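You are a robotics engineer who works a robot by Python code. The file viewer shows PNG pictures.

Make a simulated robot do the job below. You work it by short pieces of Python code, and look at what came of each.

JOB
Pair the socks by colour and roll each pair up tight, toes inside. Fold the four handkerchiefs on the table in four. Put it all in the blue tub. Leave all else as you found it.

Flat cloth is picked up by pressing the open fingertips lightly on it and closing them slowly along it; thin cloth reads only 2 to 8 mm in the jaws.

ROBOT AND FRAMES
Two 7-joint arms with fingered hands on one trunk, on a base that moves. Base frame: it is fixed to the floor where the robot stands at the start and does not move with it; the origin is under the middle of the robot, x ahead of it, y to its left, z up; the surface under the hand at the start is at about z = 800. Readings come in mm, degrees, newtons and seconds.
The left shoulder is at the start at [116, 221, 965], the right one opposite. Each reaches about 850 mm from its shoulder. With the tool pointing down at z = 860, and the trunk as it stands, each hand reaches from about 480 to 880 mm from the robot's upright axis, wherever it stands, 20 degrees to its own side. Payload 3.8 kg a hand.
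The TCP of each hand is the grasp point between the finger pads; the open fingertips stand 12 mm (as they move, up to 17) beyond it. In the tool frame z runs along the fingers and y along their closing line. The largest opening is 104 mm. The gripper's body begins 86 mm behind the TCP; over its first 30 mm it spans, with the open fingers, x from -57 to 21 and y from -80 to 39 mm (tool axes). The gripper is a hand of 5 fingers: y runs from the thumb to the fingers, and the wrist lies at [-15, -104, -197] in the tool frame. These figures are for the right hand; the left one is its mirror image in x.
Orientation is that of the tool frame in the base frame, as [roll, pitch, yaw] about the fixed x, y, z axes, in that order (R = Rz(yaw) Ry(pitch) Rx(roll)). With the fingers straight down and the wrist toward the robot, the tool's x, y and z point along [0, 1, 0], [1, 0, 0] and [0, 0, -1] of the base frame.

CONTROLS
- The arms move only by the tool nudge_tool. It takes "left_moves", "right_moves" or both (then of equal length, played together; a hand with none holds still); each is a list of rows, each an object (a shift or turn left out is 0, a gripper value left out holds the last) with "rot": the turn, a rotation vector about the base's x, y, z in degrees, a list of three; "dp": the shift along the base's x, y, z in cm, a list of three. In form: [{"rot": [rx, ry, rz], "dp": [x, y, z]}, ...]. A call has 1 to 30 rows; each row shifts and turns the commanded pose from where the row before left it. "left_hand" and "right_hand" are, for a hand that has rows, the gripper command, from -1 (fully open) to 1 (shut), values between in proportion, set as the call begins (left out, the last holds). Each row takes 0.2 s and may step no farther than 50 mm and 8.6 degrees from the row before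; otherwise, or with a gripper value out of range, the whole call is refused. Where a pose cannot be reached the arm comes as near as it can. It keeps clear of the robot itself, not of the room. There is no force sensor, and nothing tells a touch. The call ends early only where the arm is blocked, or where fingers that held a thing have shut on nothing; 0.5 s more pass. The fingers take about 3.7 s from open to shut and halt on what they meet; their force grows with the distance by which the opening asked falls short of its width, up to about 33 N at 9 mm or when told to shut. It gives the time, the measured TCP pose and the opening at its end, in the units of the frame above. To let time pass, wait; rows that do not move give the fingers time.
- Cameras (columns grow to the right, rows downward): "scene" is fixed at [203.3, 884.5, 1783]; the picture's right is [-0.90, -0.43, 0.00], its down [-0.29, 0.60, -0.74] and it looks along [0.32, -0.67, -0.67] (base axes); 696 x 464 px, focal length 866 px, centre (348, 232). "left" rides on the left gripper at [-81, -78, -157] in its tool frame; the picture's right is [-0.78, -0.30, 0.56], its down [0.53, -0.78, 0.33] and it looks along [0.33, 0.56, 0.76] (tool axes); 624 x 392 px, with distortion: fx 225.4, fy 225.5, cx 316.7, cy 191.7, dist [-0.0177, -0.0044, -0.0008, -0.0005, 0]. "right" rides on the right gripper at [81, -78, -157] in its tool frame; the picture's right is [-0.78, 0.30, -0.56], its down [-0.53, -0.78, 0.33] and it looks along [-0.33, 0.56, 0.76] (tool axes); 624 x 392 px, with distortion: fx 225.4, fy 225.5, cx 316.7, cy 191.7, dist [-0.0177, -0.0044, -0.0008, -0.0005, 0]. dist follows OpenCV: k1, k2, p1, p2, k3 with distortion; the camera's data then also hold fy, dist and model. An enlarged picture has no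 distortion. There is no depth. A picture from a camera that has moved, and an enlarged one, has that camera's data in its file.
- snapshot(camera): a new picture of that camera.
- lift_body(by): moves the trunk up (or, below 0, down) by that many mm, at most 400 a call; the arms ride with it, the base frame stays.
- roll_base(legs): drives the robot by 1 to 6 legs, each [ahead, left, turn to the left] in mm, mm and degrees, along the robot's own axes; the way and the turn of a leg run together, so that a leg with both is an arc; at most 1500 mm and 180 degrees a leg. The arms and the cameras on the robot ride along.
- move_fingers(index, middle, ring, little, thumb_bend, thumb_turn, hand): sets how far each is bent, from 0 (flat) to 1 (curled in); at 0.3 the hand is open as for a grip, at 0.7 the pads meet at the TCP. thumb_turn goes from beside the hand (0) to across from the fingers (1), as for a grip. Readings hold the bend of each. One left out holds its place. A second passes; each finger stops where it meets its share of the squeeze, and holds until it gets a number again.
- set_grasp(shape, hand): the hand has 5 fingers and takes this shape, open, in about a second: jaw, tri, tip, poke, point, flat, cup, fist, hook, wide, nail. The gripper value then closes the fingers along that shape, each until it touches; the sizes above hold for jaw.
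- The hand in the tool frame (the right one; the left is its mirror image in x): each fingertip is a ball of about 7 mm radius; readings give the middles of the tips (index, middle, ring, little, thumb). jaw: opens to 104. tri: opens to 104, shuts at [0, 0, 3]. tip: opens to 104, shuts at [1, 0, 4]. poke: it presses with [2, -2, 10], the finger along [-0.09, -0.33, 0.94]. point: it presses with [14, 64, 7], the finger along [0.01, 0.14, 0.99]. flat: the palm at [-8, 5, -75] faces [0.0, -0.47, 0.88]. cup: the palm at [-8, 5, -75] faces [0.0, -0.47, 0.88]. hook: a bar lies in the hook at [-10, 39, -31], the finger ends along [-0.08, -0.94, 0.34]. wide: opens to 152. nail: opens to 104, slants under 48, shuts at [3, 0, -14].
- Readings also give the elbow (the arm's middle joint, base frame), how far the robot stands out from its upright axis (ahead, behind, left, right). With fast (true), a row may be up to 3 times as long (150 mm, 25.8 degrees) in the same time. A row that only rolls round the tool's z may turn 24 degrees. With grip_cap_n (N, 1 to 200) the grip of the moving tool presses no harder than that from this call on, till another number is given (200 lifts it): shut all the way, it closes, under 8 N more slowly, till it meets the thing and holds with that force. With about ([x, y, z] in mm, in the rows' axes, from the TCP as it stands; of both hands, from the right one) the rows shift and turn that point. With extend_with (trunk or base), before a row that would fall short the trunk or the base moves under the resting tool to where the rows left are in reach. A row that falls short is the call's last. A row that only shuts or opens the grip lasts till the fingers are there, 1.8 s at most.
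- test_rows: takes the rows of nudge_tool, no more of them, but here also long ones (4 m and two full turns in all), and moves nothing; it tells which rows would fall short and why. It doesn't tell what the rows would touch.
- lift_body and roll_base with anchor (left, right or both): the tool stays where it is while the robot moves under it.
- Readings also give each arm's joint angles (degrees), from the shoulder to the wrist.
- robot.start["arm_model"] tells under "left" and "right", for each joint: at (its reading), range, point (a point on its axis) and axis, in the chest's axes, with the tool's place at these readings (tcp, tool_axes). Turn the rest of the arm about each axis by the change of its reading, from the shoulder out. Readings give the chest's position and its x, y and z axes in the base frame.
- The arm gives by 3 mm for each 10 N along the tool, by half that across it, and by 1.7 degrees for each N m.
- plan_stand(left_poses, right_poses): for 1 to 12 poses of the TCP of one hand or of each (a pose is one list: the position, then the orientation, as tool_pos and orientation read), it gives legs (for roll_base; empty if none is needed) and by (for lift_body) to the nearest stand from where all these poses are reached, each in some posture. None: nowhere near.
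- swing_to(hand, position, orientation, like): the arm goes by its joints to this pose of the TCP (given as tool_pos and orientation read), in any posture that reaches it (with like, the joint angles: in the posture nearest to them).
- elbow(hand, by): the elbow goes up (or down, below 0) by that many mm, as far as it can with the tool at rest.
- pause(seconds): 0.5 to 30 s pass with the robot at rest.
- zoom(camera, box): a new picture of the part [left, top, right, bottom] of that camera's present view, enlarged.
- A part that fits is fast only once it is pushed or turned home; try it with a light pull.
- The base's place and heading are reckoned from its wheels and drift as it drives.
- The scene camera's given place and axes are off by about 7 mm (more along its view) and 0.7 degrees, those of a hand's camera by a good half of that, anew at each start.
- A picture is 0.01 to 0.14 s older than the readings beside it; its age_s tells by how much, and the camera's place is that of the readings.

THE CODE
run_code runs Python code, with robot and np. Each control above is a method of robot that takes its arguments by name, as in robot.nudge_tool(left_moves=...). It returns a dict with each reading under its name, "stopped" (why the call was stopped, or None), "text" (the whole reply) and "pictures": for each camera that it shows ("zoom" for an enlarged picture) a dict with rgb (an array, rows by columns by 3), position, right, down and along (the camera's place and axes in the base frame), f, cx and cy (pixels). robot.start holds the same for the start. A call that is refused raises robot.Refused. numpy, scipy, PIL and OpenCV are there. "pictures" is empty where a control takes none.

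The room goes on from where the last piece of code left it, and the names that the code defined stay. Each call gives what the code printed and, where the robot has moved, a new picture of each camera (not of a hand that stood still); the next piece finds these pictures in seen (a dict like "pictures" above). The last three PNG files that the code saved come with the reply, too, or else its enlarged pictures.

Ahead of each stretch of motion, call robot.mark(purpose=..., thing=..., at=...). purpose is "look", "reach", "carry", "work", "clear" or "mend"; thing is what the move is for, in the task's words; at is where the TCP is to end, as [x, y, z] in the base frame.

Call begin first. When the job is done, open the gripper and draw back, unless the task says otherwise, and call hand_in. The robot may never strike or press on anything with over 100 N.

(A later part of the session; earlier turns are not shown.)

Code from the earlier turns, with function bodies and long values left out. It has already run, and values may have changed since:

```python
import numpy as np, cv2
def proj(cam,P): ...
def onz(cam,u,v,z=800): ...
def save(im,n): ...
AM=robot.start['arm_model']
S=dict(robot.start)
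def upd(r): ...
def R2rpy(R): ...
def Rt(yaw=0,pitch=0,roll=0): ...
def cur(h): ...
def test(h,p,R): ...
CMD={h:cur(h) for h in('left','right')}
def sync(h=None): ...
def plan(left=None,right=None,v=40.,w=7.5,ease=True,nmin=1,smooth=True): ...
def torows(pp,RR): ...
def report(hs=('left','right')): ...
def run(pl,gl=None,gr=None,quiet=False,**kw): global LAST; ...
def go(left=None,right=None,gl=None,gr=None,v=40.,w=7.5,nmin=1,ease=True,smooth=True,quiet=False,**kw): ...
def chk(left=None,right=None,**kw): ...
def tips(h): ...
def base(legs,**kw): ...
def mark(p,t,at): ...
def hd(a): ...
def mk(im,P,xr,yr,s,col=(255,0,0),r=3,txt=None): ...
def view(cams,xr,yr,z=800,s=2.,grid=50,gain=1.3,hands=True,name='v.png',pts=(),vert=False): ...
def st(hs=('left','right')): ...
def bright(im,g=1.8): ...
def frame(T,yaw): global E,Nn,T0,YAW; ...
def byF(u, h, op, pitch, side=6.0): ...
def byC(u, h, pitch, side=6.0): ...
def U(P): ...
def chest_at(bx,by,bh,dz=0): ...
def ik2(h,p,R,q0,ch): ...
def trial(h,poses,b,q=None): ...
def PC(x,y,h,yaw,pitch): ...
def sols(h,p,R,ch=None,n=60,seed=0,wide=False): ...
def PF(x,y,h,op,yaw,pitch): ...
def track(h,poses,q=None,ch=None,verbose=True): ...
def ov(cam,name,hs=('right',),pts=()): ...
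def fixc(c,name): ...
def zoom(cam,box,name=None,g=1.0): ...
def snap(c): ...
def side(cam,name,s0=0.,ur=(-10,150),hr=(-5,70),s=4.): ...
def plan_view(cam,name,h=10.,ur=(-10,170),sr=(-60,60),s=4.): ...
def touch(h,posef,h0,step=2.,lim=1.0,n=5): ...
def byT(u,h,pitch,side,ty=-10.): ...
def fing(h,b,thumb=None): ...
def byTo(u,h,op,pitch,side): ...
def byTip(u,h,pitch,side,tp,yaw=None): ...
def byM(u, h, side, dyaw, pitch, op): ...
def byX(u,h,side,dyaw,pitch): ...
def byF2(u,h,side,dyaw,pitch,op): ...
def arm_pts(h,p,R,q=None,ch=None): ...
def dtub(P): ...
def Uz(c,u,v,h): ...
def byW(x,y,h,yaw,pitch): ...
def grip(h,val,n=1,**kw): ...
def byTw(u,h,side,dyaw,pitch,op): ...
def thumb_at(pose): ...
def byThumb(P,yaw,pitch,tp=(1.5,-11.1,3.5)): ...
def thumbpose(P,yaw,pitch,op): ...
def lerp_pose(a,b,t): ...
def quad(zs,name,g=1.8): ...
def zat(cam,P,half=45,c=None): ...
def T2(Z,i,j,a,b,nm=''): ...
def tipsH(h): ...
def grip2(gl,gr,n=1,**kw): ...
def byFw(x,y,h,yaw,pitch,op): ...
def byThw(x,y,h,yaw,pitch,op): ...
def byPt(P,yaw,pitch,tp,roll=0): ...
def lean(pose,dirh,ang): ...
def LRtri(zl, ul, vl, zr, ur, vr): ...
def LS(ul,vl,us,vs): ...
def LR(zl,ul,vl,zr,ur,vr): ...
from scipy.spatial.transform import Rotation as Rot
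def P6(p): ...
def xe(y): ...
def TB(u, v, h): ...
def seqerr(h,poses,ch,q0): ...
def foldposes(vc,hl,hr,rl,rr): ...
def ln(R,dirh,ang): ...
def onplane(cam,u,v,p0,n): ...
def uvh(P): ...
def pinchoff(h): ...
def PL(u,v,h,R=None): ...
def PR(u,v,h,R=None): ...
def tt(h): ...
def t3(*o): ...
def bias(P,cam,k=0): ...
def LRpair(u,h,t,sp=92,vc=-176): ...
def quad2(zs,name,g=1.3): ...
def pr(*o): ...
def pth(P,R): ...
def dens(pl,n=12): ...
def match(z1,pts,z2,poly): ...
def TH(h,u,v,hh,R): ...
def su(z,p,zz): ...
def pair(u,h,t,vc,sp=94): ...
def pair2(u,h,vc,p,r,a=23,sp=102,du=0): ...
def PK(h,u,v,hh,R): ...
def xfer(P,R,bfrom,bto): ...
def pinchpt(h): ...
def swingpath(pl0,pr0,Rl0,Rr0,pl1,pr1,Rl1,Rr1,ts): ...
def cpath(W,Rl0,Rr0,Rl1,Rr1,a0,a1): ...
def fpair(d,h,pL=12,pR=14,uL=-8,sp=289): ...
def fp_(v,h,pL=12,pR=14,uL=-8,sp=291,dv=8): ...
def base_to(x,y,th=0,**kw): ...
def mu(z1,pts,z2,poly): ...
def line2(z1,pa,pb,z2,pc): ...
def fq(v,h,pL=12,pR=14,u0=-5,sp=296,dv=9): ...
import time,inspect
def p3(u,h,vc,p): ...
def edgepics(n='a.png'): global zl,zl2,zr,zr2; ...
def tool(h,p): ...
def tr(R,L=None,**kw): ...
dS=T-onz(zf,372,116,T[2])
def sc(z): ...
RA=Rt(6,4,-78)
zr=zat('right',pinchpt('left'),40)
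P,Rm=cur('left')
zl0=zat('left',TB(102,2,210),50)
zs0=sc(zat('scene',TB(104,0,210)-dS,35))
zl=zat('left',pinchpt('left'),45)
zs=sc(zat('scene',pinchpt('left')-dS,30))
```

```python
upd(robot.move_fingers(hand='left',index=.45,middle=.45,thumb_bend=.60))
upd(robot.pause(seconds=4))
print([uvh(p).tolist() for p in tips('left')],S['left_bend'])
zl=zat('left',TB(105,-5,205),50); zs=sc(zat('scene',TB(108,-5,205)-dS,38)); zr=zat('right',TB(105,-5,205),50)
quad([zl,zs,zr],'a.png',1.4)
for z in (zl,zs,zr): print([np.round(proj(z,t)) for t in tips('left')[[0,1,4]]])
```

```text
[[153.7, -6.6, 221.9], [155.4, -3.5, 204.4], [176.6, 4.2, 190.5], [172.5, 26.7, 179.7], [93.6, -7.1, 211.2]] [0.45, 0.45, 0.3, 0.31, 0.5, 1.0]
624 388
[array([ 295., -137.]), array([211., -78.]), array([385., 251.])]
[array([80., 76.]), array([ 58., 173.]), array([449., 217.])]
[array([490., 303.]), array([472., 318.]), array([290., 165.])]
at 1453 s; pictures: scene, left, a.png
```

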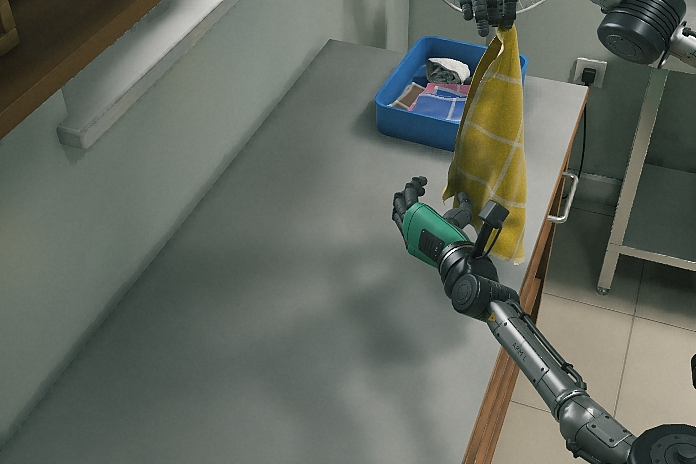

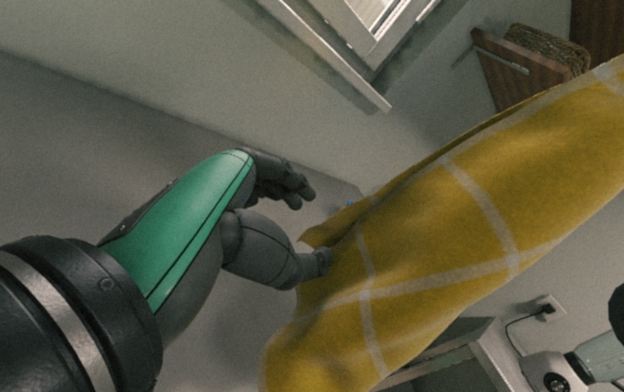

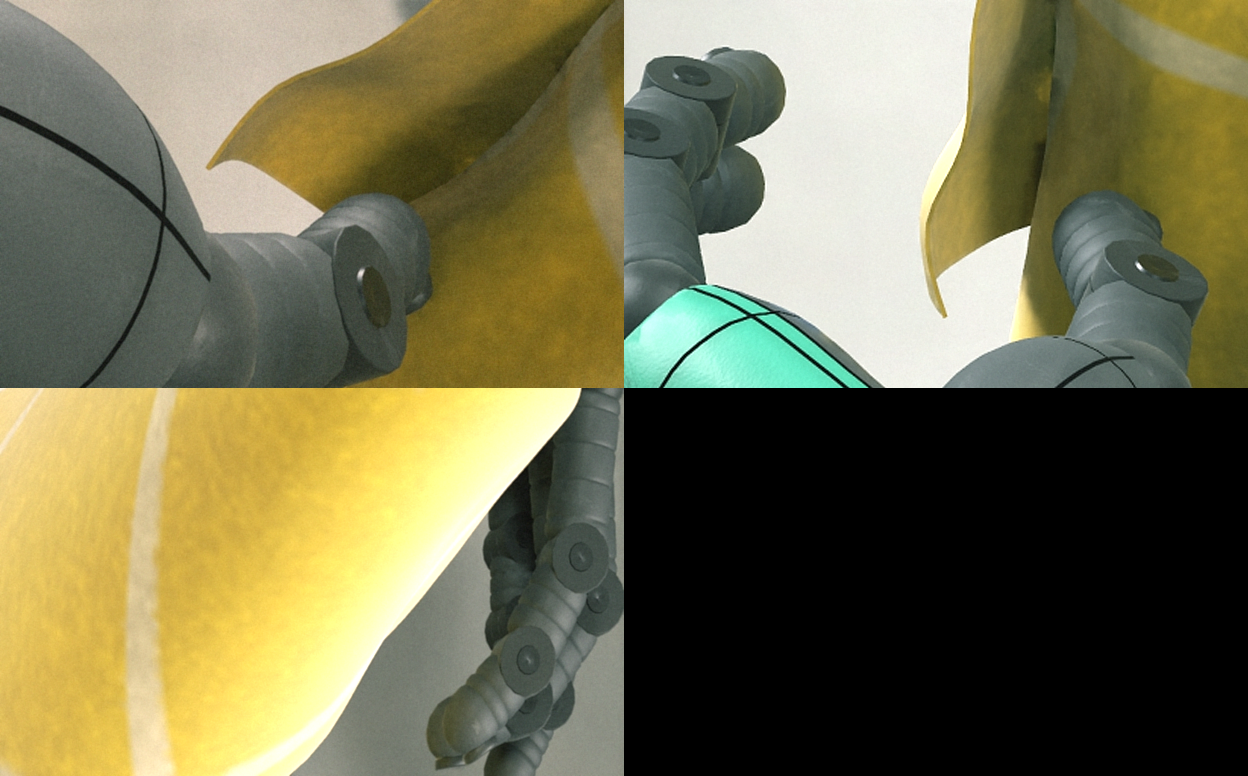

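```python
def sh(z,dx,dy):
    z=dict(z); z['cx']=z['cx']+dx; z['cy']=z['cy']+dy; return z
zlb=sh(zl,-5,-8)
for b in ((27,21),(33,18),(41,16)):
    zsb=sh(zs,*b)
    c,e=t3((zlb,207,167),(zsb,322,317)); print(b,'corner',c,e,tool('left',c), 'dist',np.round(np.linalg.norm(TB(*c)-pinchpt('right'))))
zsb=sh(zs,33,18)
print('near',mu(zlb,[(255,103),(290,80),(370,45),(430,2)],zsb,[(322,317),(305,270),(303,225),(325,170),(345,115),(348,50),(352,0)]))
print('side',mu(zlb,[(235,160),(280,180),(322,210)],zsb,[(322,317),(312,278),(345,252),(380,234),(405,227)]))
```

```text
(27, 21) corner [114.4   2.5 195.6] 0.8 [18.5 -1.3 -1.7] dist 273.0
(33, 18) corner [115.8   0.7 193.4] 0.5 [20.4 -0.1  0.6] dist 276.0
(41, 16) corner [117.7  -1.8 190.6] 0.4 [22.7  1.5  3.7] dist 278.0
near [([120.0, -2.0, 203.0], 0.1), ([121.0, -5.0, 208.0], 0.2), ([118.0, -8.0, 221.0], 0.1), ([117.0, -9.0, 233.0], 0.1)]
side [([119.0, -6.0, 191.0], 0.1), ([122.0, -25.0, 182.0], 0.0), ([121.0, -38.0, 177.0], 0.0)]
at 1453 s; pictures: none, as the robot has not moved
```

```python
RA2=Rt(-14,4,-78)
L=[TH('left',104,-10,208,Rt(-5,4,-78)),TH('left',110,-15,206,RA2)]
if chk(L,None,v=6,w=4):
    go(L,None,v=6,w=4)
upd(robot.pause(seconds=3))
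print([uvh(p).tolist() for p in tips('left')],S['left_bend'])
zl=zat('left',TB(112,-8,203),50); zs=sc(zat('scene',TB(112,-8,203)-dS,38)); zr=zat('right',TB(112,-8,203),50)
quad([zl,zs,zr],'a.png',1.4)
for z in (zl,zs,zr): print([np.round(proj(z,t)) for t in tips('left')[[0,1,4]]])
```

```text
6 rows: every row is in reach
left fingertips at the last pose, as now bent (base frame): [[550.0, -22.0, 1013.0], [551.0, -19.0, 997.0], [574.0, -18.0, 983.0], [577.0, 5.0, 972.0], [492.0, -6.0, 1004.0]]
left: tcp [ 513.5   -8.  1005.8] err [-0.2  0.5  0.3] rot [0.  0.1 0.1] open 45.2 elbow [ 176.  317. 1157.] q [ 116   24 -128   75   43   42  139]
[[162.8, -33.9, 216.9], [165.4, -31.6, 199.4], [187.9, -31.6, 185.4], [191.8, -9.2, 174.5], [106.2, -13.8, 206.4]] [0.45, 0.45, 0.3, 0.31, 0.5, 1.0]
624 388
[array([ 294., -178.]), array([ 209., -120.]), array([382., 209.])]
[array([97., -4.]), array([71., 87.]), array([399., 205.])]
[array([443., 417.]), array([426., 434.]), array([292., 193.])]
at 1458 s; pictures: scene, left, a.png
```

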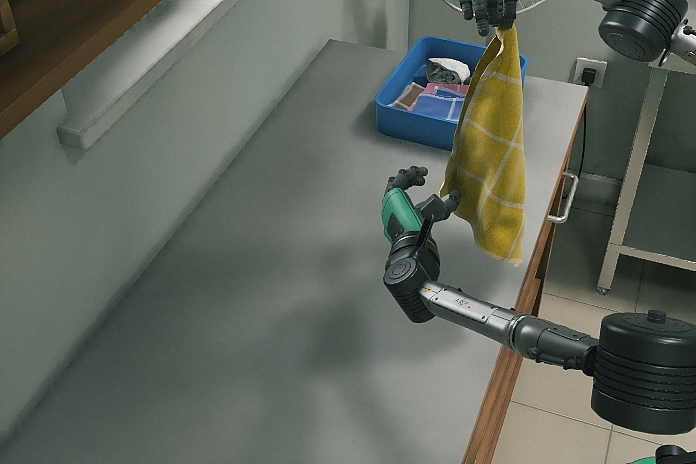

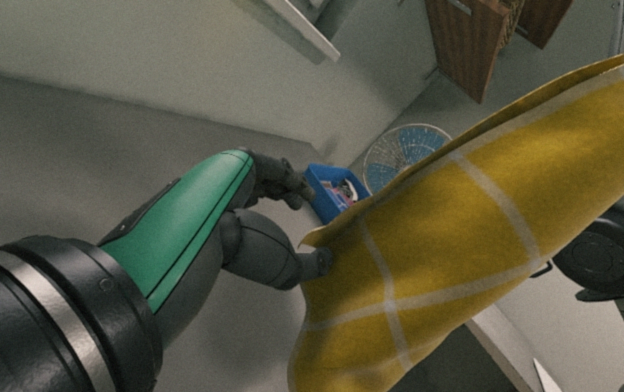

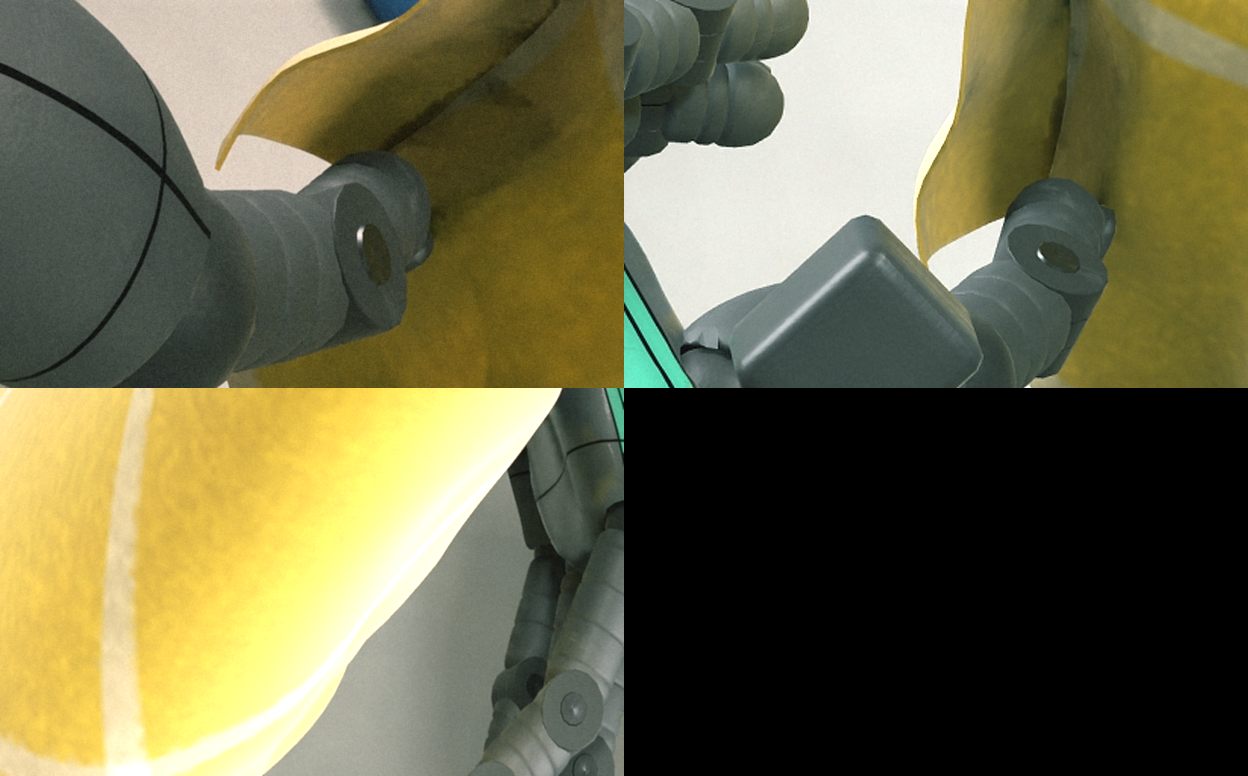

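```python
zlb=sh(zl,-4,-6); zsb=sh(zs,32,18)
m=mu(zlb,[(218,168),(240,112),(275,72),(340,45),(415,2)],zsb,[(312,310),(303,262),(294,215),(300,180),(328,125),(338,60),(345,0)])
for x in m: print('near',x,tool('left',x[0]))
m=mu(zlb,[(242,136),(285,143),(330,162)],zsb,[(312,310),(306,260),(330,240),(360,224),(382,216),(410,205)])
for x in m: print('side',x,tool('left',x[0]))
m=mu(zlb,[(390,150),(470,80),(545,20)],zsb,[(415,230),(428,175),(440,110),(450,0)])
for x in m: print('ridge',x,tool('left',x[0]))
print(np.round(tt('left'),1))
```

```text
near ([93.0, 110.0, 294.0], 0.1) [ -65.2  -65.9 -127.1]
near ([75.0, 178.0, 349.0], 0.0) [-109.1 -100.2 -197.1]
near ([123.0, 6.0, 219.0], 0.1) [ -6.7 -10.5 -22.7]
near ([88.0, 130.0, 311.0], 0.0) [ -78.9  -75.7 -147.9]
near ([87.0, 134.0, 315.0], 0.0) [ -82.2  -77.6 -152.2]
side ([106.0, 58.0, 252.0], 0.0) [-31.8 -40.4 -73.4]
side ([129.0, -52.0, 169.0], 0.0) [32.6  9.6 40.3]
side ([124.0, -63.0, 167.0], 0.0) [31.9  8.1 52.5]
ridge ([117.0, -54.0, 185.0], 0.1) [15.1 -0.1 42.3]
ridge ([121.0, -73.0, 194.0], 0.0) [ 3.4 10.2 57.1]
ridge ([115.0, -43.0, 227.0], 1.0) [-24.2  -2.5  23.9]
[[ -6.6  39.4   3.7]
 [ 11.2  40.    4.4]
 [ 27.7  60.4   0.9]
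 [ 42.8  56.4 -19. ]
 [  0.  -21.2   3.3]]
at 1458 s; pictures: none, as the robot has not moved
```

```python
def atdist(z,p,D):
    o=np.array(z['position']); d=onz(z,*p,0)-o; d/=np.linalg.norm(d); ts=np.arange(150,330,.5); Q=o+ts[:,None]*d
    dd=np.linalg.norm(Q-pinchpt('right'),axis=1); i=np.argmin(abs(dd-D)+(np.gradient(dd)<0)*100); return uvh(Q[i])
for D in (272,277,282,287): c=atdist(zlb,(218,168),D); print(D,c,tool('left',c))
print('earlier LL',np.linalg.norm(TB(107.4,14,194.8)-pinchpt('right')))
```

```text
272 [120.5   0.2 198.2] [ 12.3 -12.5 -12.2]
277 [122.2  -6.4 192.4] [17.  -9.3 -5.3]
282 [123.9 -13.1 186.6] [21.7 -6.   1.7]
287 [125.5 -19.4 181.2] [26.  -2.9  8.2]
earlier LL 275.8991049733094
at 1458 s; pictures: none, as the robot has not moved
```

```python
go([TH('left',117,-12,205,RA2)],None,v=5)
upd(robot.move_fingers(hand='left',thumb_bend=.70))
upd(robot.pause(seconds=2.5))
print([uvh(p).tolist() for p in tips('left')],S['left_bend'],np.round(tt('left')[4],1))
zl=zat('left',tips('left')[4],50); zs=sc(zat('scene',tips('left')[4]-dS,38)); zr=zat('right',tips('left')[4],50)
quad([zl,zs,zr],'a.png',1.4)
for z in (zl,zs,zr): print([np.round(proj(z,t)) for t in tips('left')[[0,1,4]]])
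```

```text
left: tcp [ 520.5   -4.8 1004.9] err [-0.   0.2  0.4] rot [ 0.2 -0.   0.1] open 45.2 elbow [ 179.  313. 1154.] q [ 116   23 -128   73   42   43  140]
[[169.9, -31.1, 216.3], [172.6, -28.8, 198.9], [195.0, -28.8, 184.9], [198.9, -6.4, 174.0], [127.6, -13.7, 207.0]] [0.45, 0.45, 0.3, 0.31, 0.71, 1.0] [ 0.2 -6.8  1.5]
624 388
[array([268., -94.]), array([183., -35.]), array([317., 197.])]
[array([130.,  63.]), array([105., 154.]), array([350., 235.])]
[array([430., 369.]), array([412., 386.]), array([317., 192.])]
at 1462 s; pictures: scene, left, a.png
```

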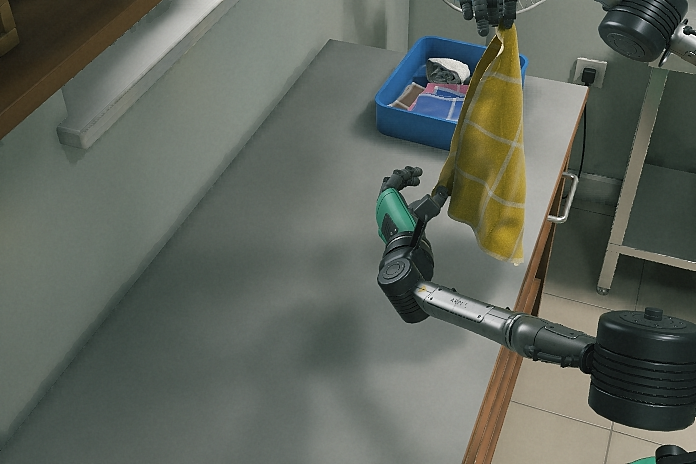

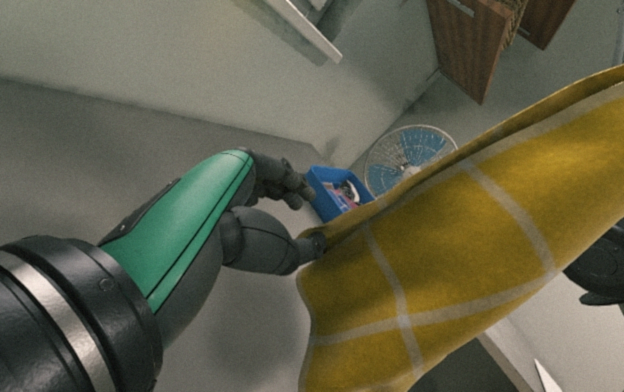

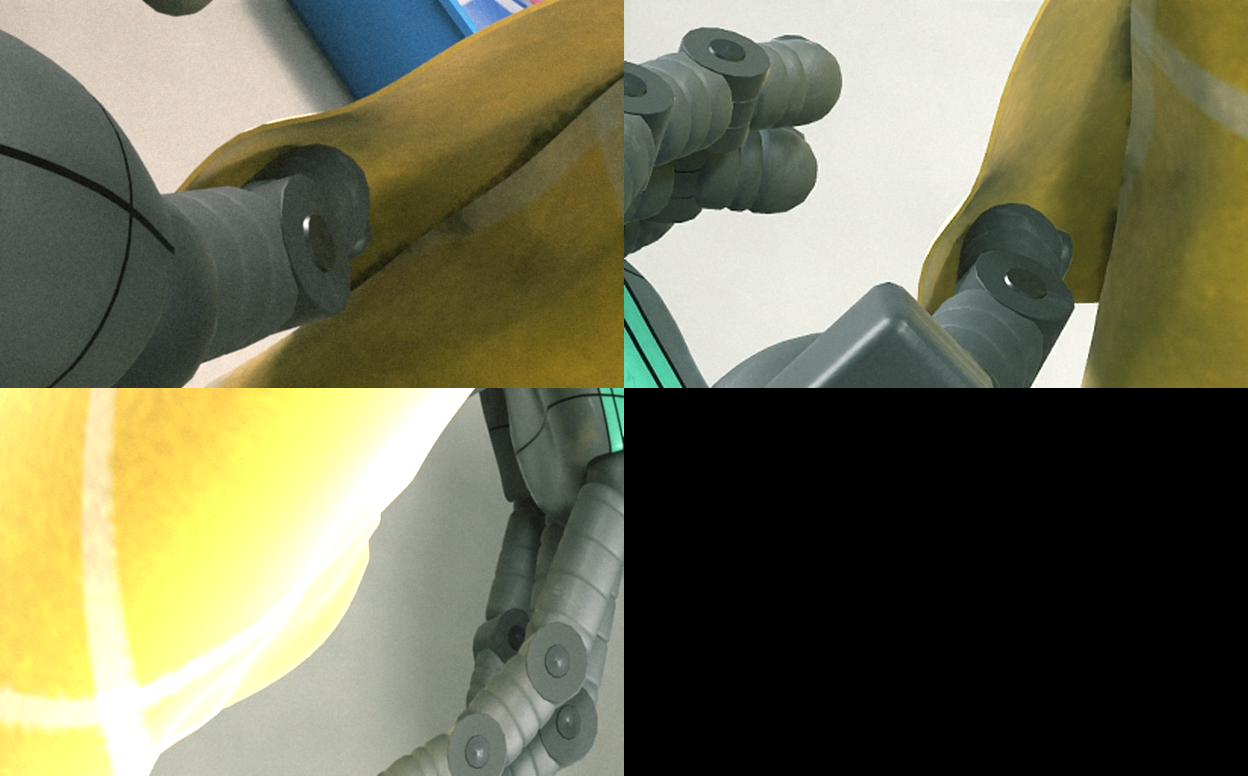

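```python
P0,R0_=CMD['left']
go([(P0+R0_@np.array([1,-2,10.]),R0_)],None,v=10,ease=False)
zl0=zat('left',tips('left')[4],50); zs0=sc(zat('scene',tips('left')[4]-dS,38))
quad([zl0,zs0],'a.png',1.4)
```

```text
left: tcp [ 516.7  -13.5 1001.2] err [ 0.2  0.3 -0.1] rot [0.  0.1 0.2] open 31.4 elbow [ 179.  313. 1152.] q [ 115   23 -127   74   43   42  138]
624 388
at 1464 s; pictures: scene, left, a.png
```

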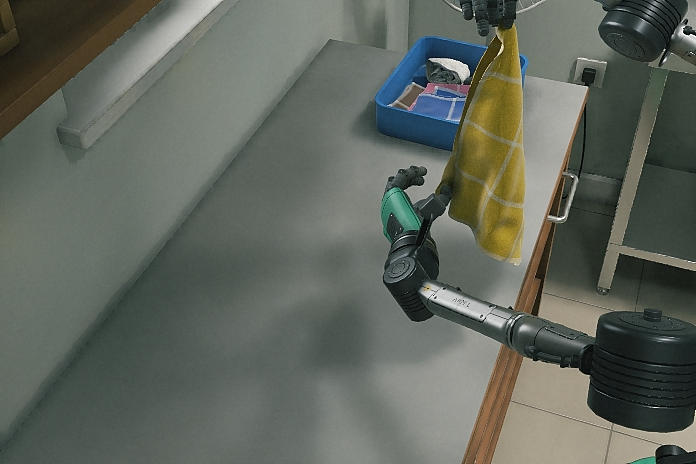

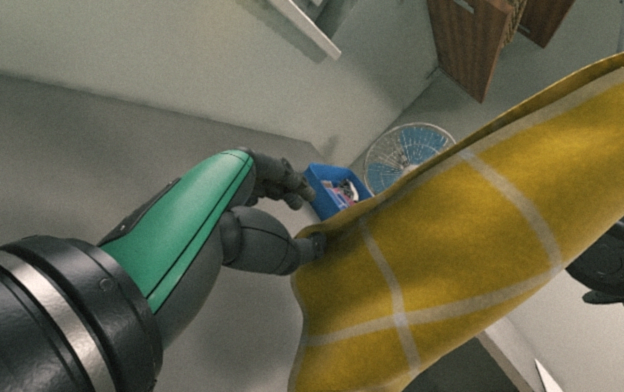

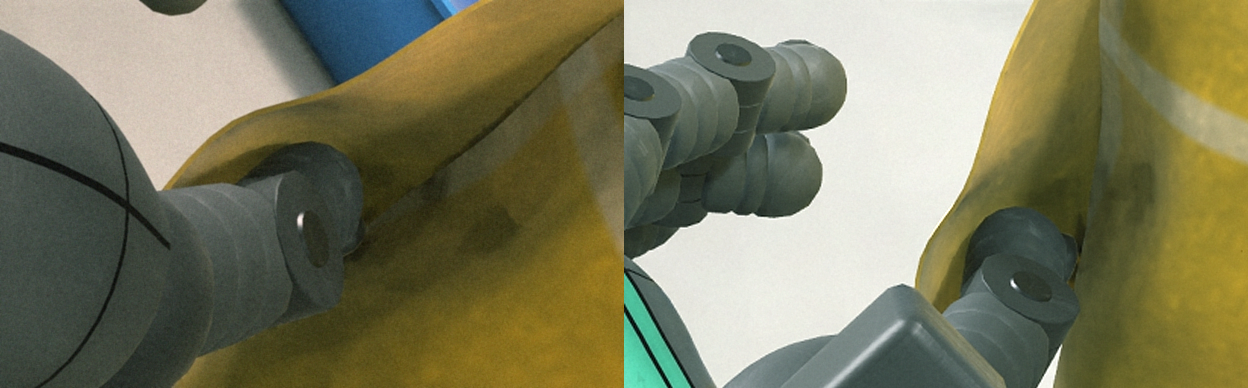

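```python
upd(robot.move_fingers(hand='left',index=.76,middle=.76))
upd(robot.pause(seconds=1.2))
print(np.round(tt('left'),1),S['left_bend'],S['left_opening'])
zl=zat('left',pinchpt('left'),40); zs=sc(zat('scene',pinchpt('left')-dS,30))
quad([zl,zs],'a.png',1.5)
```

```text
[[ -5.   -1.1  -2.9]
 [ 10.5  -3.4  -6.4]
 [ 27.7  60.4   0.9]
 [ 42.8  56.4 -19. ]
 [  0.4 -11.7   3.5]] [0.74, 0.75, 0.3, 0.31, 0.68, 1.0] 0.0
624 388
at 1466 s; pictures: scene, left, a.png
```

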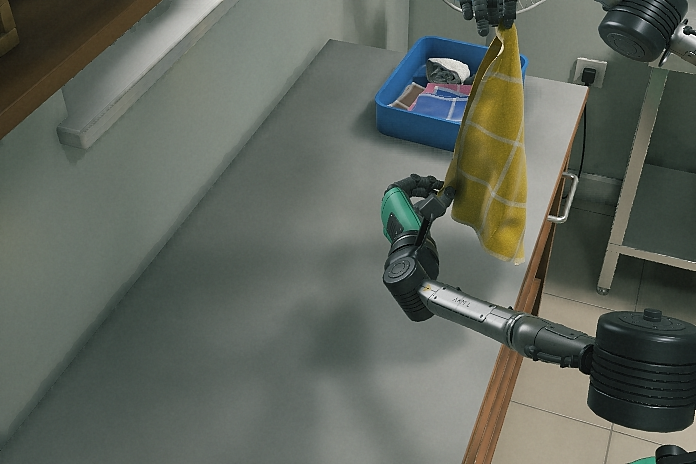

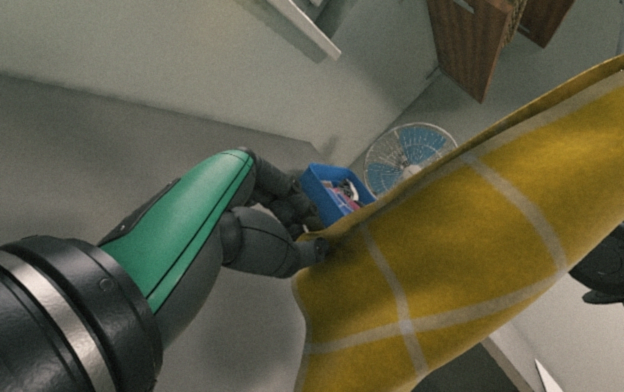

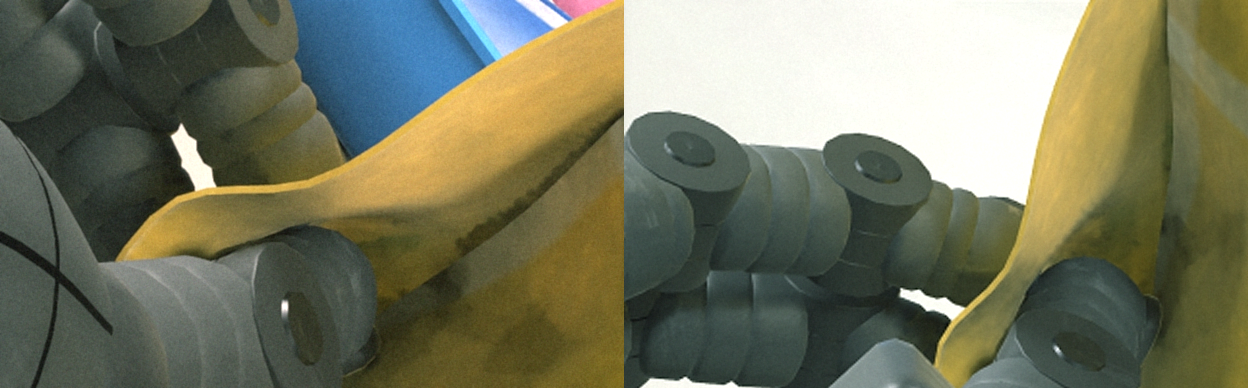

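```python
oL=pinchoff('left'); oR=pinchoff('right')
print(uvh(pinchpt('left')),uvh(pinchpt('right')),oL,oR)
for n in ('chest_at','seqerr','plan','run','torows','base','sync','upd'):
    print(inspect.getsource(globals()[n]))
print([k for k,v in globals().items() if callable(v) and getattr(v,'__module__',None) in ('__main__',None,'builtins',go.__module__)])
print(S['chest position'],S['chest axes'],S['trunk travel left (down, up)'],S['stands out'])
```

```text
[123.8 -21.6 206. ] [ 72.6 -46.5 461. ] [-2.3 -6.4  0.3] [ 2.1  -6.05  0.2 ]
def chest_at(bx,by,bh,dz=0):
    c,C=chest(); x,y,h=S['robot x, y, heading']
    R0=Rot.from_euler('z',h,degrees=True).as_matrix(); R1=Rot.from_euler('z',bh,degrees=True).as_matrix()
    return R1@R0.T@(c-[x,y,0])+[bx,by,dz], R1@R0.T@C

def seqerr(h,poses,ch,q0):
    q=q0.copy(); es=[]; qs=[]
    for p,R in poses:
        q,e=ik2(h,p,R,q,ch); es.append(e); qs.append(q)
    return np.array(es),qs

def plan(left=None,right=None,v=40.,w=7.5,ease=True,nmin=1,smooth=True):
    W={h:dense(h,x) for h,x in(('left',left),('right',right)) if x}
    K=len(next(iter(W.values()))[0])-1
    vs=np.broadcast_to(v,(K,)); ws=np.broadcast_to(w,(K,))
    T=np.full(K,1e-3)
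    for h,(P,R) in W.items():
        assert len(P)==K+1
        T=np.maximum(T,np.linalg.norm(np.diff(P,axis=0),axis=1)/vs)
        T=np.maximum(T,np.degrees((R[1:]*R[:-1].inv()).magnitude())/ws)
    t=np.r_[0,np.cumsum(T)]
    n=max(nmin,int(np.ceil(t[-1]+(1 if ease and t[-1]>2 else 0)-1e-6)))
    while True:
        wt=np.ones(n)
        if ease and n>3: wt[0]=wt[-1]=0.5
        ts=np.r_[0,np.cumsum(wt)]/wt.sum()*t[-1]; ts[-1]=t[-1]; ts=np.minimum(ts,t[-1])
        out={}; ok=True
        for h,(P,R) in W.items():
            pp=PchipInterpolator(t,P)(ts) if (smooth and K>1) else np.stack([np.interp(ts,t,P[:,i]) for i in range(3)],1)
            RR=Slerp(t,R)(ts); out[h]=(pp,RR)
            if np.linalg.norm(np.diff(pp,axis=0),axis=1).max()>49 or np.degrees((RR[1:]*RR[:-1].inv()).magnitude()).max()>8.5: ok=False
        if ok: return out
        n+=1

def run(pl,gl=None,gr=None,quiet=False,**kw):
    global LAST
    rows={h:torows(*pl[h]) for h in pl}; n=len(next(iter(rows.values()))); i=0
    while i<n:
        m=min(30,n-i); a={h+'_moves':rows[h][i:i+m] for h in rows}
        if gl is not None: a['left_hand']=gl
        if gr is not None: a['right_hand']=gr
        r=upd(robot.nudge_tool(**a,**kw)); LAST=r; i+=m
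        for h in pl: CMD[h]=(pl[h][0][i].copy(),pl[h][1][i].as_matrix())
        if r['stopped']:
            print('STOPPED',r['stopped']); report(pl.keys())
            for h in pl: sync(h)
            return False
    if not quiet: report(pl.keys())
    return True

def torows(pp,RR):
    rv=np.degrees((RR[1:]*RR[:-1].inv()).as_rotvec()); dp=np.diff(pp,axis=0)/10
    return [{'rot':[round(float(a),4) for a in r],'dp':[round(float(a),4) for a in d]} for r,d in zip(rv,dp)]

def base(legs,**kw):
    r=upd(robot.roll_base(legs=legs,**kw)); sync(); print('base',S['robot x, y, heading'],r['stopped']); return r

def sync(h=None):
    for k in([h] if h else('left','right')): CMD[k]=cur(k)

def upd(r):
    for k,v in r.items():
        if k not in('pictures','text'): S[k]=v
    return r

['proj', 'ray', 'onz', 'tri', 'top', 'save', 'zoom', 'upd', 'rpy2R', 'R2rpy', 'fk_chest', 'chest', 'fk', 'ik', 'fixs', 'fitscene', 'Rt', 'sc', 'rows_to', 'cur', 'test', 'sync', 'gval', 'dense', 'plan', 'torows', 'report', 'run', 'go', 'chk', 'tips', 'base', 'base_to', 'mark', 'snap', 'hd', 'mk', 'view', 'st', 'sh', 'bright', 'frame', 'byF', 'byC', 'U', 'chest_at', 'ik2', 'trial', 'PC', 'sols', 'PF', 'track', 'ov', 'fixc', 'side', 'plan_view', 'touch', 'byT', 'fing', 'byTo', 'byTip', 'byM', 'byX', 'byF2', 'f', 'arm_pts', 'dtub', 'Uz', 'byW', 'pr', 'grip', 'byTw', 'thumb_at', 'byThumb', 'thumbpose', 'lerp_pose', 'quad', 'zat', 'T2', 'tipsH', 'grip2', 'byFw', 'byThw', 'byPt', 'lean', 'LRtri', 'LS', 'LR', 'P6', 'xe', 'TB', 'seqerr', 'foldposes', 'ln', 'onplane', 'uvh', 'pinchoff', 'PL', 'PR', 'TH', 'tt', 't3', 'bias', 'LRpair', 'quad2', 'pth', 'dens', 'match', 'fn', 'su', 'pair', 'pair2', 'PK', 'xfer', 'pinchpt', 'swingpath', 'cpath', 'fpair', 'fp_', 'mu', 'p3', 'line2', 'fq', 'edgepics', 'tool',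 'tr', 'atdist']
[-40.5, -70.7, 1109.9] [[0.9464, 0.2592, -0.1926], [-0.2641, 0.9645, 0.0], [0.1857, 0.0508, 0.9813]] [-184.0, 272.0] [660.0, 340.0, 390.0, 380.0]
at 1466 s; pictures: none, as the robot has not moved
```

```python
def chx(bx,by,bh,dz):
    p=max(0,11.1*(1-dz/145)); xo=28-(11.1-p)*4.7
    Rz=Rot.from_euler('z',bh,degrees=True).as_matrix()
    return np.array([bx,by,1109.+dz])+Rz@np.array([xo,2,0]), Rz@Rot.from_euler('y',p,degrees=True).as_matrix()
print(chx(-67.2,-80.4,15.3,0))
qR=np.array(S['right_joint angles']); qL=np.array(S['left_joint angles'])
prof=[(0,345),(-14,306),(-74,286),(-128,238),(-178,184),(-214,136),(-174,128),(-140,99),(-110,70),(-73,24)]
def rseq(v0,yaw,p,r=0):
    pre=[PR(72-82*t,-46+(v0+46)*t,461-116*t,Rt(112+(yaw-112)*t,25+(p-25)*min(1,t*1.6),10+(r-10)*t)) for t in np.linspace(0.15,1,6)]
    return pre+[PR(-10,v0+dv,h,Rt(yaw,p,r)) for dv,h in prof[1:]]
t0=time.time()
for dz in (0,140,260):
  for (bx,by,bh) in ((-67,-80,15),(-20,-180,15),(-20,-180,-5)):
    for yaw,p in ((220,-15),(245,-15)):
        es,qs=seqerr('right',rseq(0,yaw,p),chx(bx,by,bh,dz),qR)
        print(dz,(bx,by,bh),yaw,p,np.round(es).astype(int),np.round(qs[5]).astype(int),np.round(qs[-1]).astype(int))
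print(time.time()-t0)
```

```text
(array([ -40.72013838,  -71.08243976, 1109.        ]), array([[ 0.94651312, -0.26387305,  0.18569849],
       [ 0.25893669,  0.96455742,  0.05080136],
       [-0.19252197,  0.        ,  0.98129266]]))
0 (-67, -80, 15) 220 -15 [ 6 23 20  1  0  0  0  0  0  0  0  0  0  0  0] [ 149   12 -113   74  148 -114 -148] [ 109   34 -110  104  108  -90 -139]
0 (-67, -80, 15) 245 -15 [14 36 32  7  0  7  0  0  0  0  1  0  0  0  0] [ 150   13 -112   79  141 -114 -171] [ 110   33 -111  107  101  -93 -159]
0 (-20, -180, 15) 220 -15 [ 0 13 17  5  1  0  0  0  0  0  0  0  0  0  0] [ 147   -6 -111   58  155 -114 -144] [ 107   16 -107   96  112  -88 -129]
0 (-20, -180, 15) 245 -15 [ 1 26 30 13  6  2  0  0  0  0  0  0  0  0  0] [ 152   -7 -116   62  152 -114 -171] [ 109   14 -109   98  107  -91 -150]
0 (-20, -180, -5) 220 -15 [45 58 56 43 37 31 16  0  0  0  0  0  0  0  0] [ 143  -22  -94   47  142 -114 -150] [ 103  -11 -103   74  109  -95 -142]
0 (-20, -180, -5) 245 -15 [51 67 64 46 38 33 18  3  0  0  0  0  0  0  0] [ 145  -22  -93   52  135 -114 -171] [ 104  -12 -103   77  103  -98 -162]
140 (-67, -80, 15) 220 -15 [0 1 0 0 0 0 0 0 0 0 0 0 0 0 0] [ 119   14 -111   77  132 -103 -148] [  76   25 -106   79   92  -85 -150]
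140 (-67, -80, 15) 245 -15 [ 1 10  0  0  0  0  0  0  0  5 14  4  0  0  0] [ 118   15 -108   81  122 -106 -169] [  80   24 -112   83   87  -85 -169]
140 (-20, -180, 15) 220 -15 [0 0 0 0 0 0 0 0 0 0 0 0 0 0 0] [ 115   -4 -107   63  134 -104 -142] [  75    8 -105   70   95  -86 -142]
140 (-20, -180, 15) 245 -15 [0 7 2 0 0 0 0 0 0 0 0 0 0 0 0] [ 116   -4 -106   66  127 -107 -164] [  77    7 -109   74   90  -87 -162]
140 (-20, -180, -5) 220 -15 [37 47 44 31 27 24 14  0  0  0  0  0  0  0  0] [ 107  -22  -90   51  117 -109 -149] [  66  -20  -98   42   82  -94 -160]
140 (-20, -180, -5) 245 -15 [43 56 50 33 28 22 12  0  0  1  7  3  3  6 14] [ 106  -22  -87   55  106 -113 -171] [  76  -18 -114   56   90  -87 -171]
260 (-67, -80, 15) 220 -15 [0 0 0 0 0 0 0 0 0 0 0 0 0 0 0] [ 103   16 -109   80  118  -95 -145] [  61   14 -104   55   85  -78 -160]
260 (-67, -80, 15) 245 -15 [ 0  0  0  0  0  0  0  0  0  5 11  6  3  4 10] [ 102   16 -108   84  109  -99 -165] [  71   12 -124   64   90  -69 -171]
260 (-20, -180, 15) 220 -15 [0 0 0 0 0 0 0 0 0 0 0 0 0 0 0] [ 100   -2 -106   67  120  -96 -140] [  57   -3 -102   42   83  -80 -155]
260 (-20, -180, 15) 245 -15 [0 0 0 0 0 0 0 0 0 0 0 0 0 0 2] [ 101   -3 -106   70  113  -99 -161] [  64   -4 -118   48   89  -76 -171]
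260 (-20, -180, -5) 220 -15 [26 35 33 23 22 21 13  0  0  0  0  0  0  0 27] [  89  -22  -90   53  100 -104 -149] [  49  -22  -90   29   61  -82 -168]
260 (-20, -180, -5) 245 -15 [32 44 40 25 22 19 12  2  3  8 13 12 16 22 38] [  89  -22  -90   57   92 -107 -171] [  63  -22 -125   43   85  -72 -171]
7.19356632232666
at 1466 s; pictures: none, as the robot has not moved
```

```python
def lseq(v0,yaw,p,r=0,uf=272):
    pre=[PL(124+(uf-124)*t,-22+(v0+22)*t,206+139*t,Rt(-14+(yaw+14)*t,4+(p-4)*t,-78+(r+78)*t)) for t in np.linspace(0.15,1,6)]
    return pre+[PL(uf,v0+dv,h,Rt(yaw,p,r)) for dv,h in prof[1:]]
def marg(h,qs):
    lo,hi=np.array(AM[h]['range']).T; Q=np.array(qs); m=np.minimum(Q-lo,hi-Q); m[:,3]=np.minimum(Q[:,3]-20,hi[3]-Q[:,3]); return np.round(m.min(0)).astype(int)
t0=time.time()
for dz in (150,210):
  for (bx,by,bh,v0) in ((-20,-130,5,40),(10,-130,5,40),(10,-130,10,40),(0,-80,5,40),(0,-80,0,40)):
    ch=chx(bx,by,bh,dz)
    es,qs=seqerr('right',rseq(v0,225,-15)[3:],ch,np.array([110,5,-90,65,130,-100,-110.]))
    el,ql=seqerr('left',lseq(v0,-35,20)[3:],ch,np.array([100,22,-110,70,50,0,90.]))
    print(dz,(bx,by,bh,v0),'R',int(es.max()),marg('right',qs),'L',np.round(el).astype(int),marg('left',ql))
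print(time.time()-t0)
```

```text
150 (-20, -130, 5, 40) R 0 [57  8 37 24 29  7 18] L [0 0 0 0 0 0 0 0 0 0 0 6] [ 61  18  16  -9 126  77  24]
150 (10, -130, 5, 40) R 0 [55 10 37 36 28 10 24] L [0 0 0 0 0 0 0 0 0 0 0 0] [ 55  22   9  19 125  82  23]
150 (10, -130, 10, 40) R 0 [55 17 37 37 28 12 28] L [0 0 0 0 0 0 0 0 0 0 0 0] [ 59  15  13   0 129  79  26]
150 (0, -80, 5, 40) R 0 [53 20 36 38 27 12 20] L [0 0 0 0 0 0 0 0 0 0 0 0] [ 52  11   5   9 132  86  21]
150 (0, -80, 0, 40) R 0 [54 14 36 40 27 11 18] L [0 0 0 0 0 0 0 0 0 0 0 0] [47 29  3 24 73 89 17]
210 (-20, -130, 5, 40) R 0 [64  9 38 26 34 12 12] L [ 0  0  0  0  0  0  0 10  4  8 15 32] [ 68  11  21  -9 126  79  30]
210 (10, -130, 5, 40) R 0 [63 11 37 36 34 14 19] L [ 0  0  0  0  0  0  0  0  0  0  0 10] [ 62  20  13  -9 126  85  27]
210 (10, -130, 10, 40) R 0 [62 17 37 42 34 16 23] L [ 0  0  0  0  0  0  0  2  0  0  7 24] [ 66   7  18  -9 119  81  31]
210 (0, -80, 5, 40) R 0 [60 21 36 42 33 17 19] L [ 0  0  0  0  0  0  0  6  0  0  5 20] [ 59   6  10  -9 121  89  26]
210 (0, -80, 0, 40) R 0 [61 15 36 41 33 15 15] L [0 0 0 0 0 0 0 0 0 0 0 5] [54 22  7 -9 51 92 23]
7.080224990844727
at 1466 s; pictures: none, as the robot has not moved
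```

```python
mark('carry','yellow handkerchief',TB(140,-200,460))
base_to(0,-130,2)
r=upd(robot.lift_body(by=150,anchor='both')); sync(); print(r['stopped'])
report(); print(uvh(pinchpt('left')),uvh(pinchpt('right')),S['chest position'],S['chest axes'])
print(R2rpy(cur('left')[1]),R2rpy(cur('right')[1]))
```

```text
base [-4.9, -129.4, 2.0] None
None
left: tcp [ 580.8 -200.8 1000.5] err [0. 0. 0.] rot [0. 0. 0.] open 0.0 elbow [ 295.   95. 1174.] q [  79    3 -131   28   42   60  138]
right: tcp [ 521.5 -209.9 1259.7] err [0. 0. 0.] rot [0. 0. 0.] open 0.0 elbow [ 305. -447. 1252.] q [  86   26  -46   52  123 -102  -55]
[ 174.7 -211.   205.2] [ 119.3 -224.2  460.3] [-17.8, -129.2, 1262.0] [[0.9986, 0.0331, -0.0423], [-0.0331, 0.9995, 0.0], [0.0423, 0.0014, 0.9991]]
[161.5  77.3  44.5] [ 154.4   -9.  -166.8]
at 1471 s; pictures: scene, right, left
```

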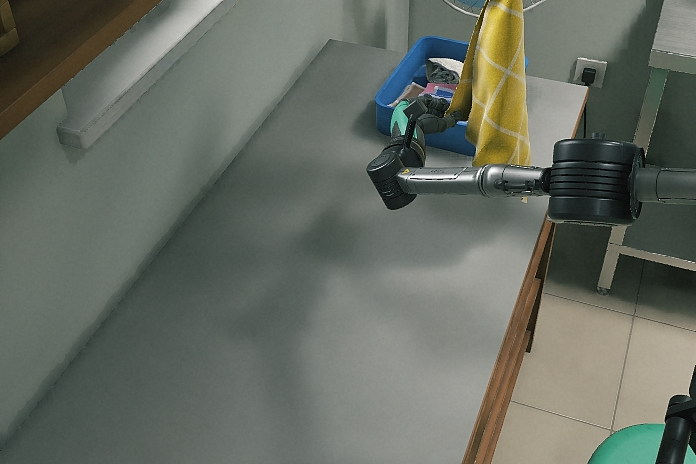

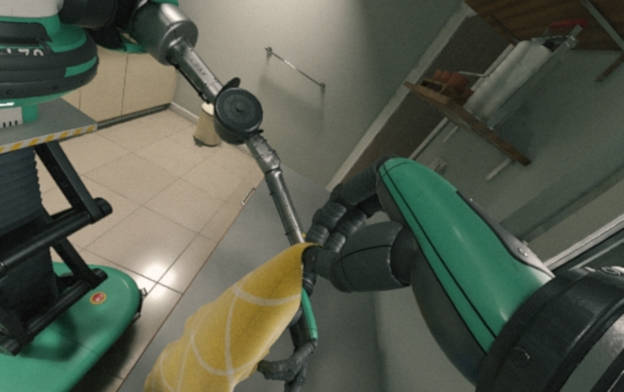

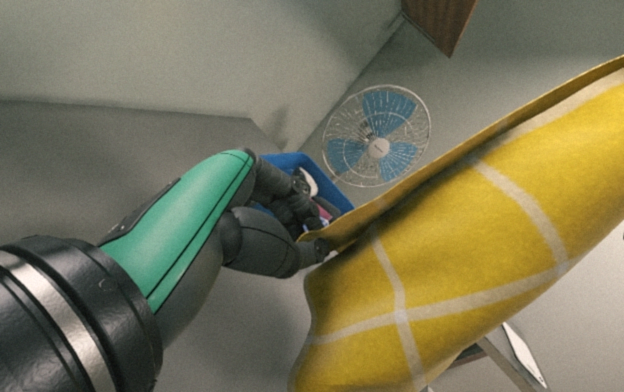

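```python
def spread(ts,yR=225,pR=-15,yL=-35,pL=20,sp=262):
    L=[];R=[]
    for t in ts:
        pr_=np.array([np.interp(t,[0,.33,.66,1],x) for x in ([119,70,20,-5],[-224,-150,-70,-10],[460,455,420,368])])
        e=np.radians(np.interp(t,[0,.33,.66,1],[-77.5,-58,-30,0])); s=261+(sp-261)*t
        pl_=pr_+s*np.array([np.cos(e),0,np.sin(e)])+[0,13*(1-t),0]
        a=min(1,t*1.15); b=min(1,t*1.6); c=1-e/np.radians(-77.5)
        R.append(PR(*pr_,Rt(99+(yR-99)*a,25+(pR-25)*b,10*(1-a))))
        L.append(PL(*pl_,Rt(-27.3+(yL+27.3)*c,4+(pL-4)*c,-78*(1-c))))
    return L,R
L,R=spread(np.linspace(0,1,7)[1:])
ok=chk(L,R,v=26,w=7.5)
def clear(Lp,Rp):
    def pts(h,P,Rm):
        s=-1 if h=='left' else 1
        return [P+Rm@np.array([s*x,y,z]) for x,y,z in [(81,-78,-157),(-15,-104,-197),(-15,-20,-100),(0,0,0)]]
    A=pts('left',*Lp); B=pts('right',*Rp)
    return np.round([[np.linalg.norm(a-b) for b in B] for a in A]).astype(int)
for l,r in zip(L,R): print(clear(l,r).min(),end=' ')
print(clear(L[-1],R[-1]))
```

```text
21 rows: every row is in reach
left fingertips at the last pose, as now bent (base frame): [[644.0, 3.0, 1170.0], [650.0, 18.0, 1173.0], [711.0, -4.0, 1188.0], [711.0, 16.0, 1205.0], [640.0, 13.0, 1160.0]]
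right fingertips at the last pose, as now bent (base frame): [[379.0, -16.0, 1168.0], [368.0, -4.0, 1171.0], [314.0, -34.0, 1149.0], [302.0, -25.0, 1168.0], [382.0, -4.0, 1165.0]]
211 194 177 170 149 86 [[ 86 136 141 177]
 [173 160 208 247]
 [200 249 260 263]
 [260 329 305 274]]
at 1473 s; pictures: scene
```

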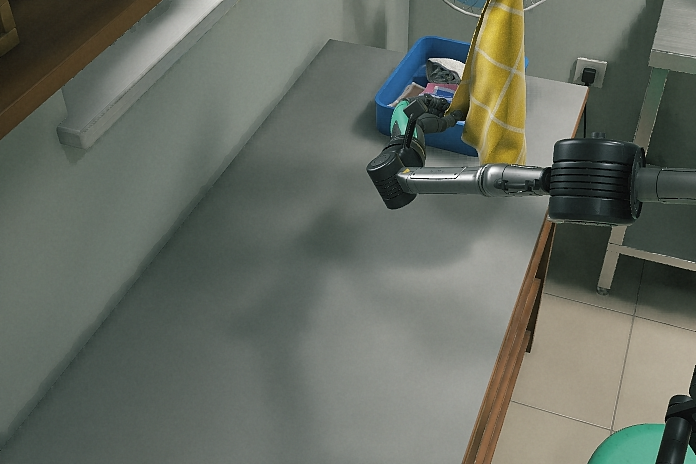

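```python
L,R=spread(np.linspace(0,1,7)[1:],yL=-42,pL=16)
print(clear(L[-1],R[-1]))
if chk(L,R,v=26,w=7.5):
    mark('work','yellow handkerchief, spread its edge',L[-1][0])
    go(L,R,v=26,w=7.5)
    upd(robot.pause(seconds=1))
print(uvh(pinchpt('left')),uvh(pinchpt('right')),S['chest position'])
zs=zat('scene',TB(130,-30,220),190); save(bright(zs['rgb'],1.2),'a.png')
```

```text
[[ 95 136 153 190]
 [188 177 232 270]
 [207 256 269 273]
 [260 329 305 274]]
21 rows: every row is in reach
left fingertips at the last pose, as now bent (base frame): [[643.0, 3.0, 1171.0], [652.0, 16.0, 1173.0], [710.0, -13.0, 1184.0], [713.0, 5.0, 1202.0], [640.0, 13.0, 1161.0]]
right fingertips at the last pose, as now bent (base frame): [[378.0, -16.0, 1168.0], [368.0, -4.0, 1171.0], [314.0, -34.0, 1149.0], [302.0, -25.0, 1168.0], [382.0, -4.0, 1165.0]]
left: tcp [ 648.8    5.9 1167.6] err [ 0.5 -0.1  0.5] rot [-0.2  0.1  0. ] open 0.0 elbow [ 240.  232. 1389.] q [ 126   31 -135   73  -23   28  141]
right: tcp [ 375.   -13.3 1164. ] err [-0.3 -0.3  0.4] rot [ 0.3  0.1 -0.1] open 0.0 elbow [ 293. -280. 1369.] q [ 115   -6  -96   69  126 -109 -147]
[257.3 -10.4 368.6] [ -5.4 -10.1 368.8] [-18.6, -129.2, 1264.3]
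at 1480 s; pictures: scene, right, left, a.png
```

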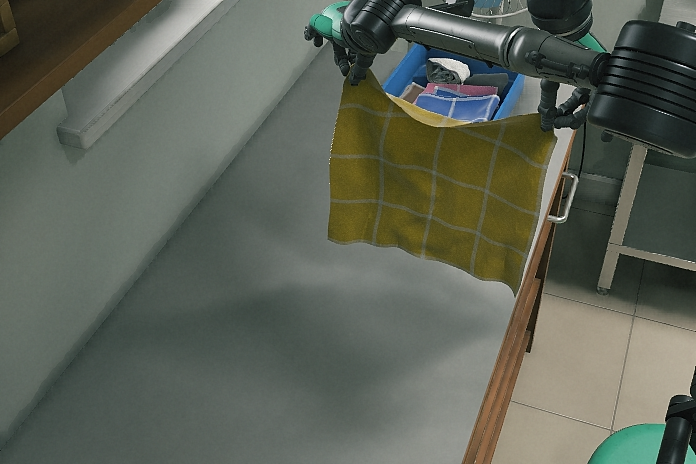

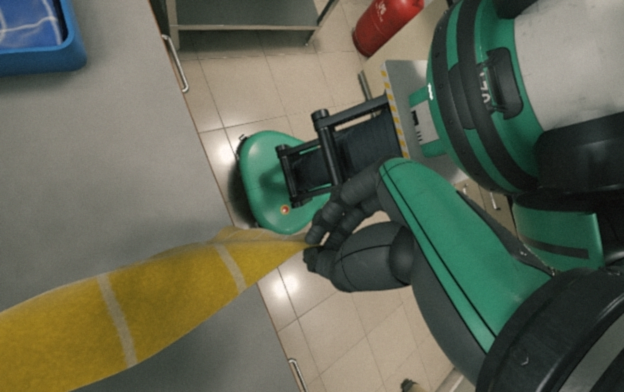

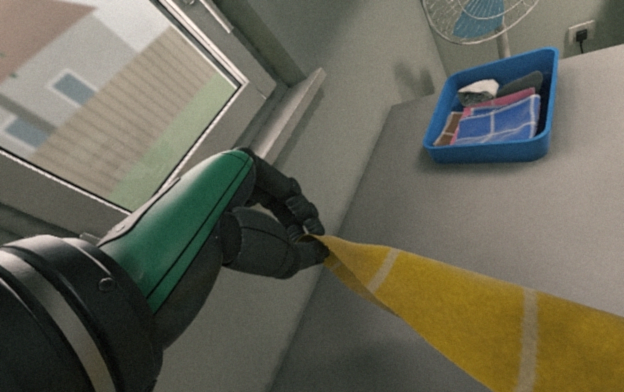

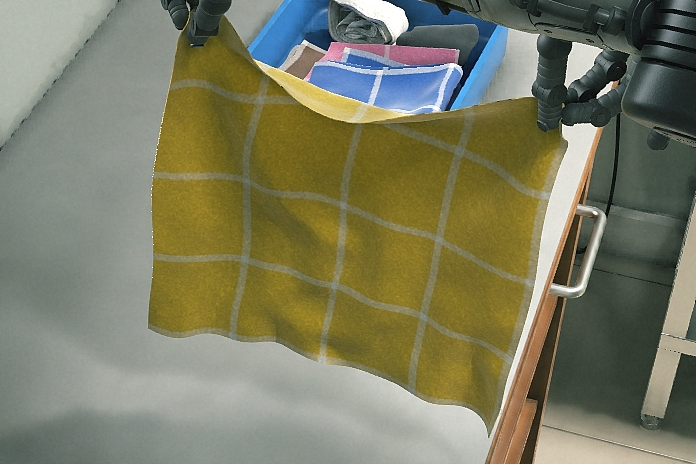

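```python
cr=snap('right'); cl=snap('left'); cs=sc(snap('scene'))
print('rim by right cam',[su(cr,p,794) for p in [(163,33),(200,135),(226,205),(258,287),(290,385)]])
zr=zoom('right',[180,170,340,290]); save(bright(zr['rgb'],1.4),'a.png')
print('rim by scene',[su(cs,p,794) for p in [(463,463),(500,345),(540,222),(575,125)]])
print('tub by left cam',[su(cl,p,865) for p in [(424,145),(540,150),(555,50),(453,75)]])
print('top edge',t3((cl,532,286),(cr,133,367)),t3((cl,397,250),(cs,378,97)))
for hh in (55,62,70): print(hh,su(cs,(329,239),797+hh),su(cs,(515,296),797+hh),su(cs,(424,257),797+hh))
```

```text
rim by right cam [array([  15., -474.,   -3.]), array([   7., -238.,   -3.]), array([  2., -74.,  -3.]), array([ -6., 128.,  -3.]), array([ -2., 376.,  -3.])]
rim by scene [array([-10., 267.,  -3.]), array([-4., 52., -3.]), array([   1., -242.,   -3.]), array([   0., -551.,   -3.])]
tub by left cam [array([ 379., -377.,   68.]), array([ 162., -343.,   68.]), array([ 158., -624.,   68.]), array([ 370., -635.,   68.])]
top edge (array([118.8,  -6.9, 404.1]), np.float64(8.1)) (array([220.7, -31.8, 323.9]), np.float64(5.8))
55 [297. -12.  55.] [-8.  3. 55.] [144. -28.  55.]
62 [294.  -5.  62.] [-8.  9. 62.] [142. -21.  62.]
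70 [291.   3.  70.] [-9. 17. 70.] [140. -13.  70.]
at 1480 s; pictures: a.png
```

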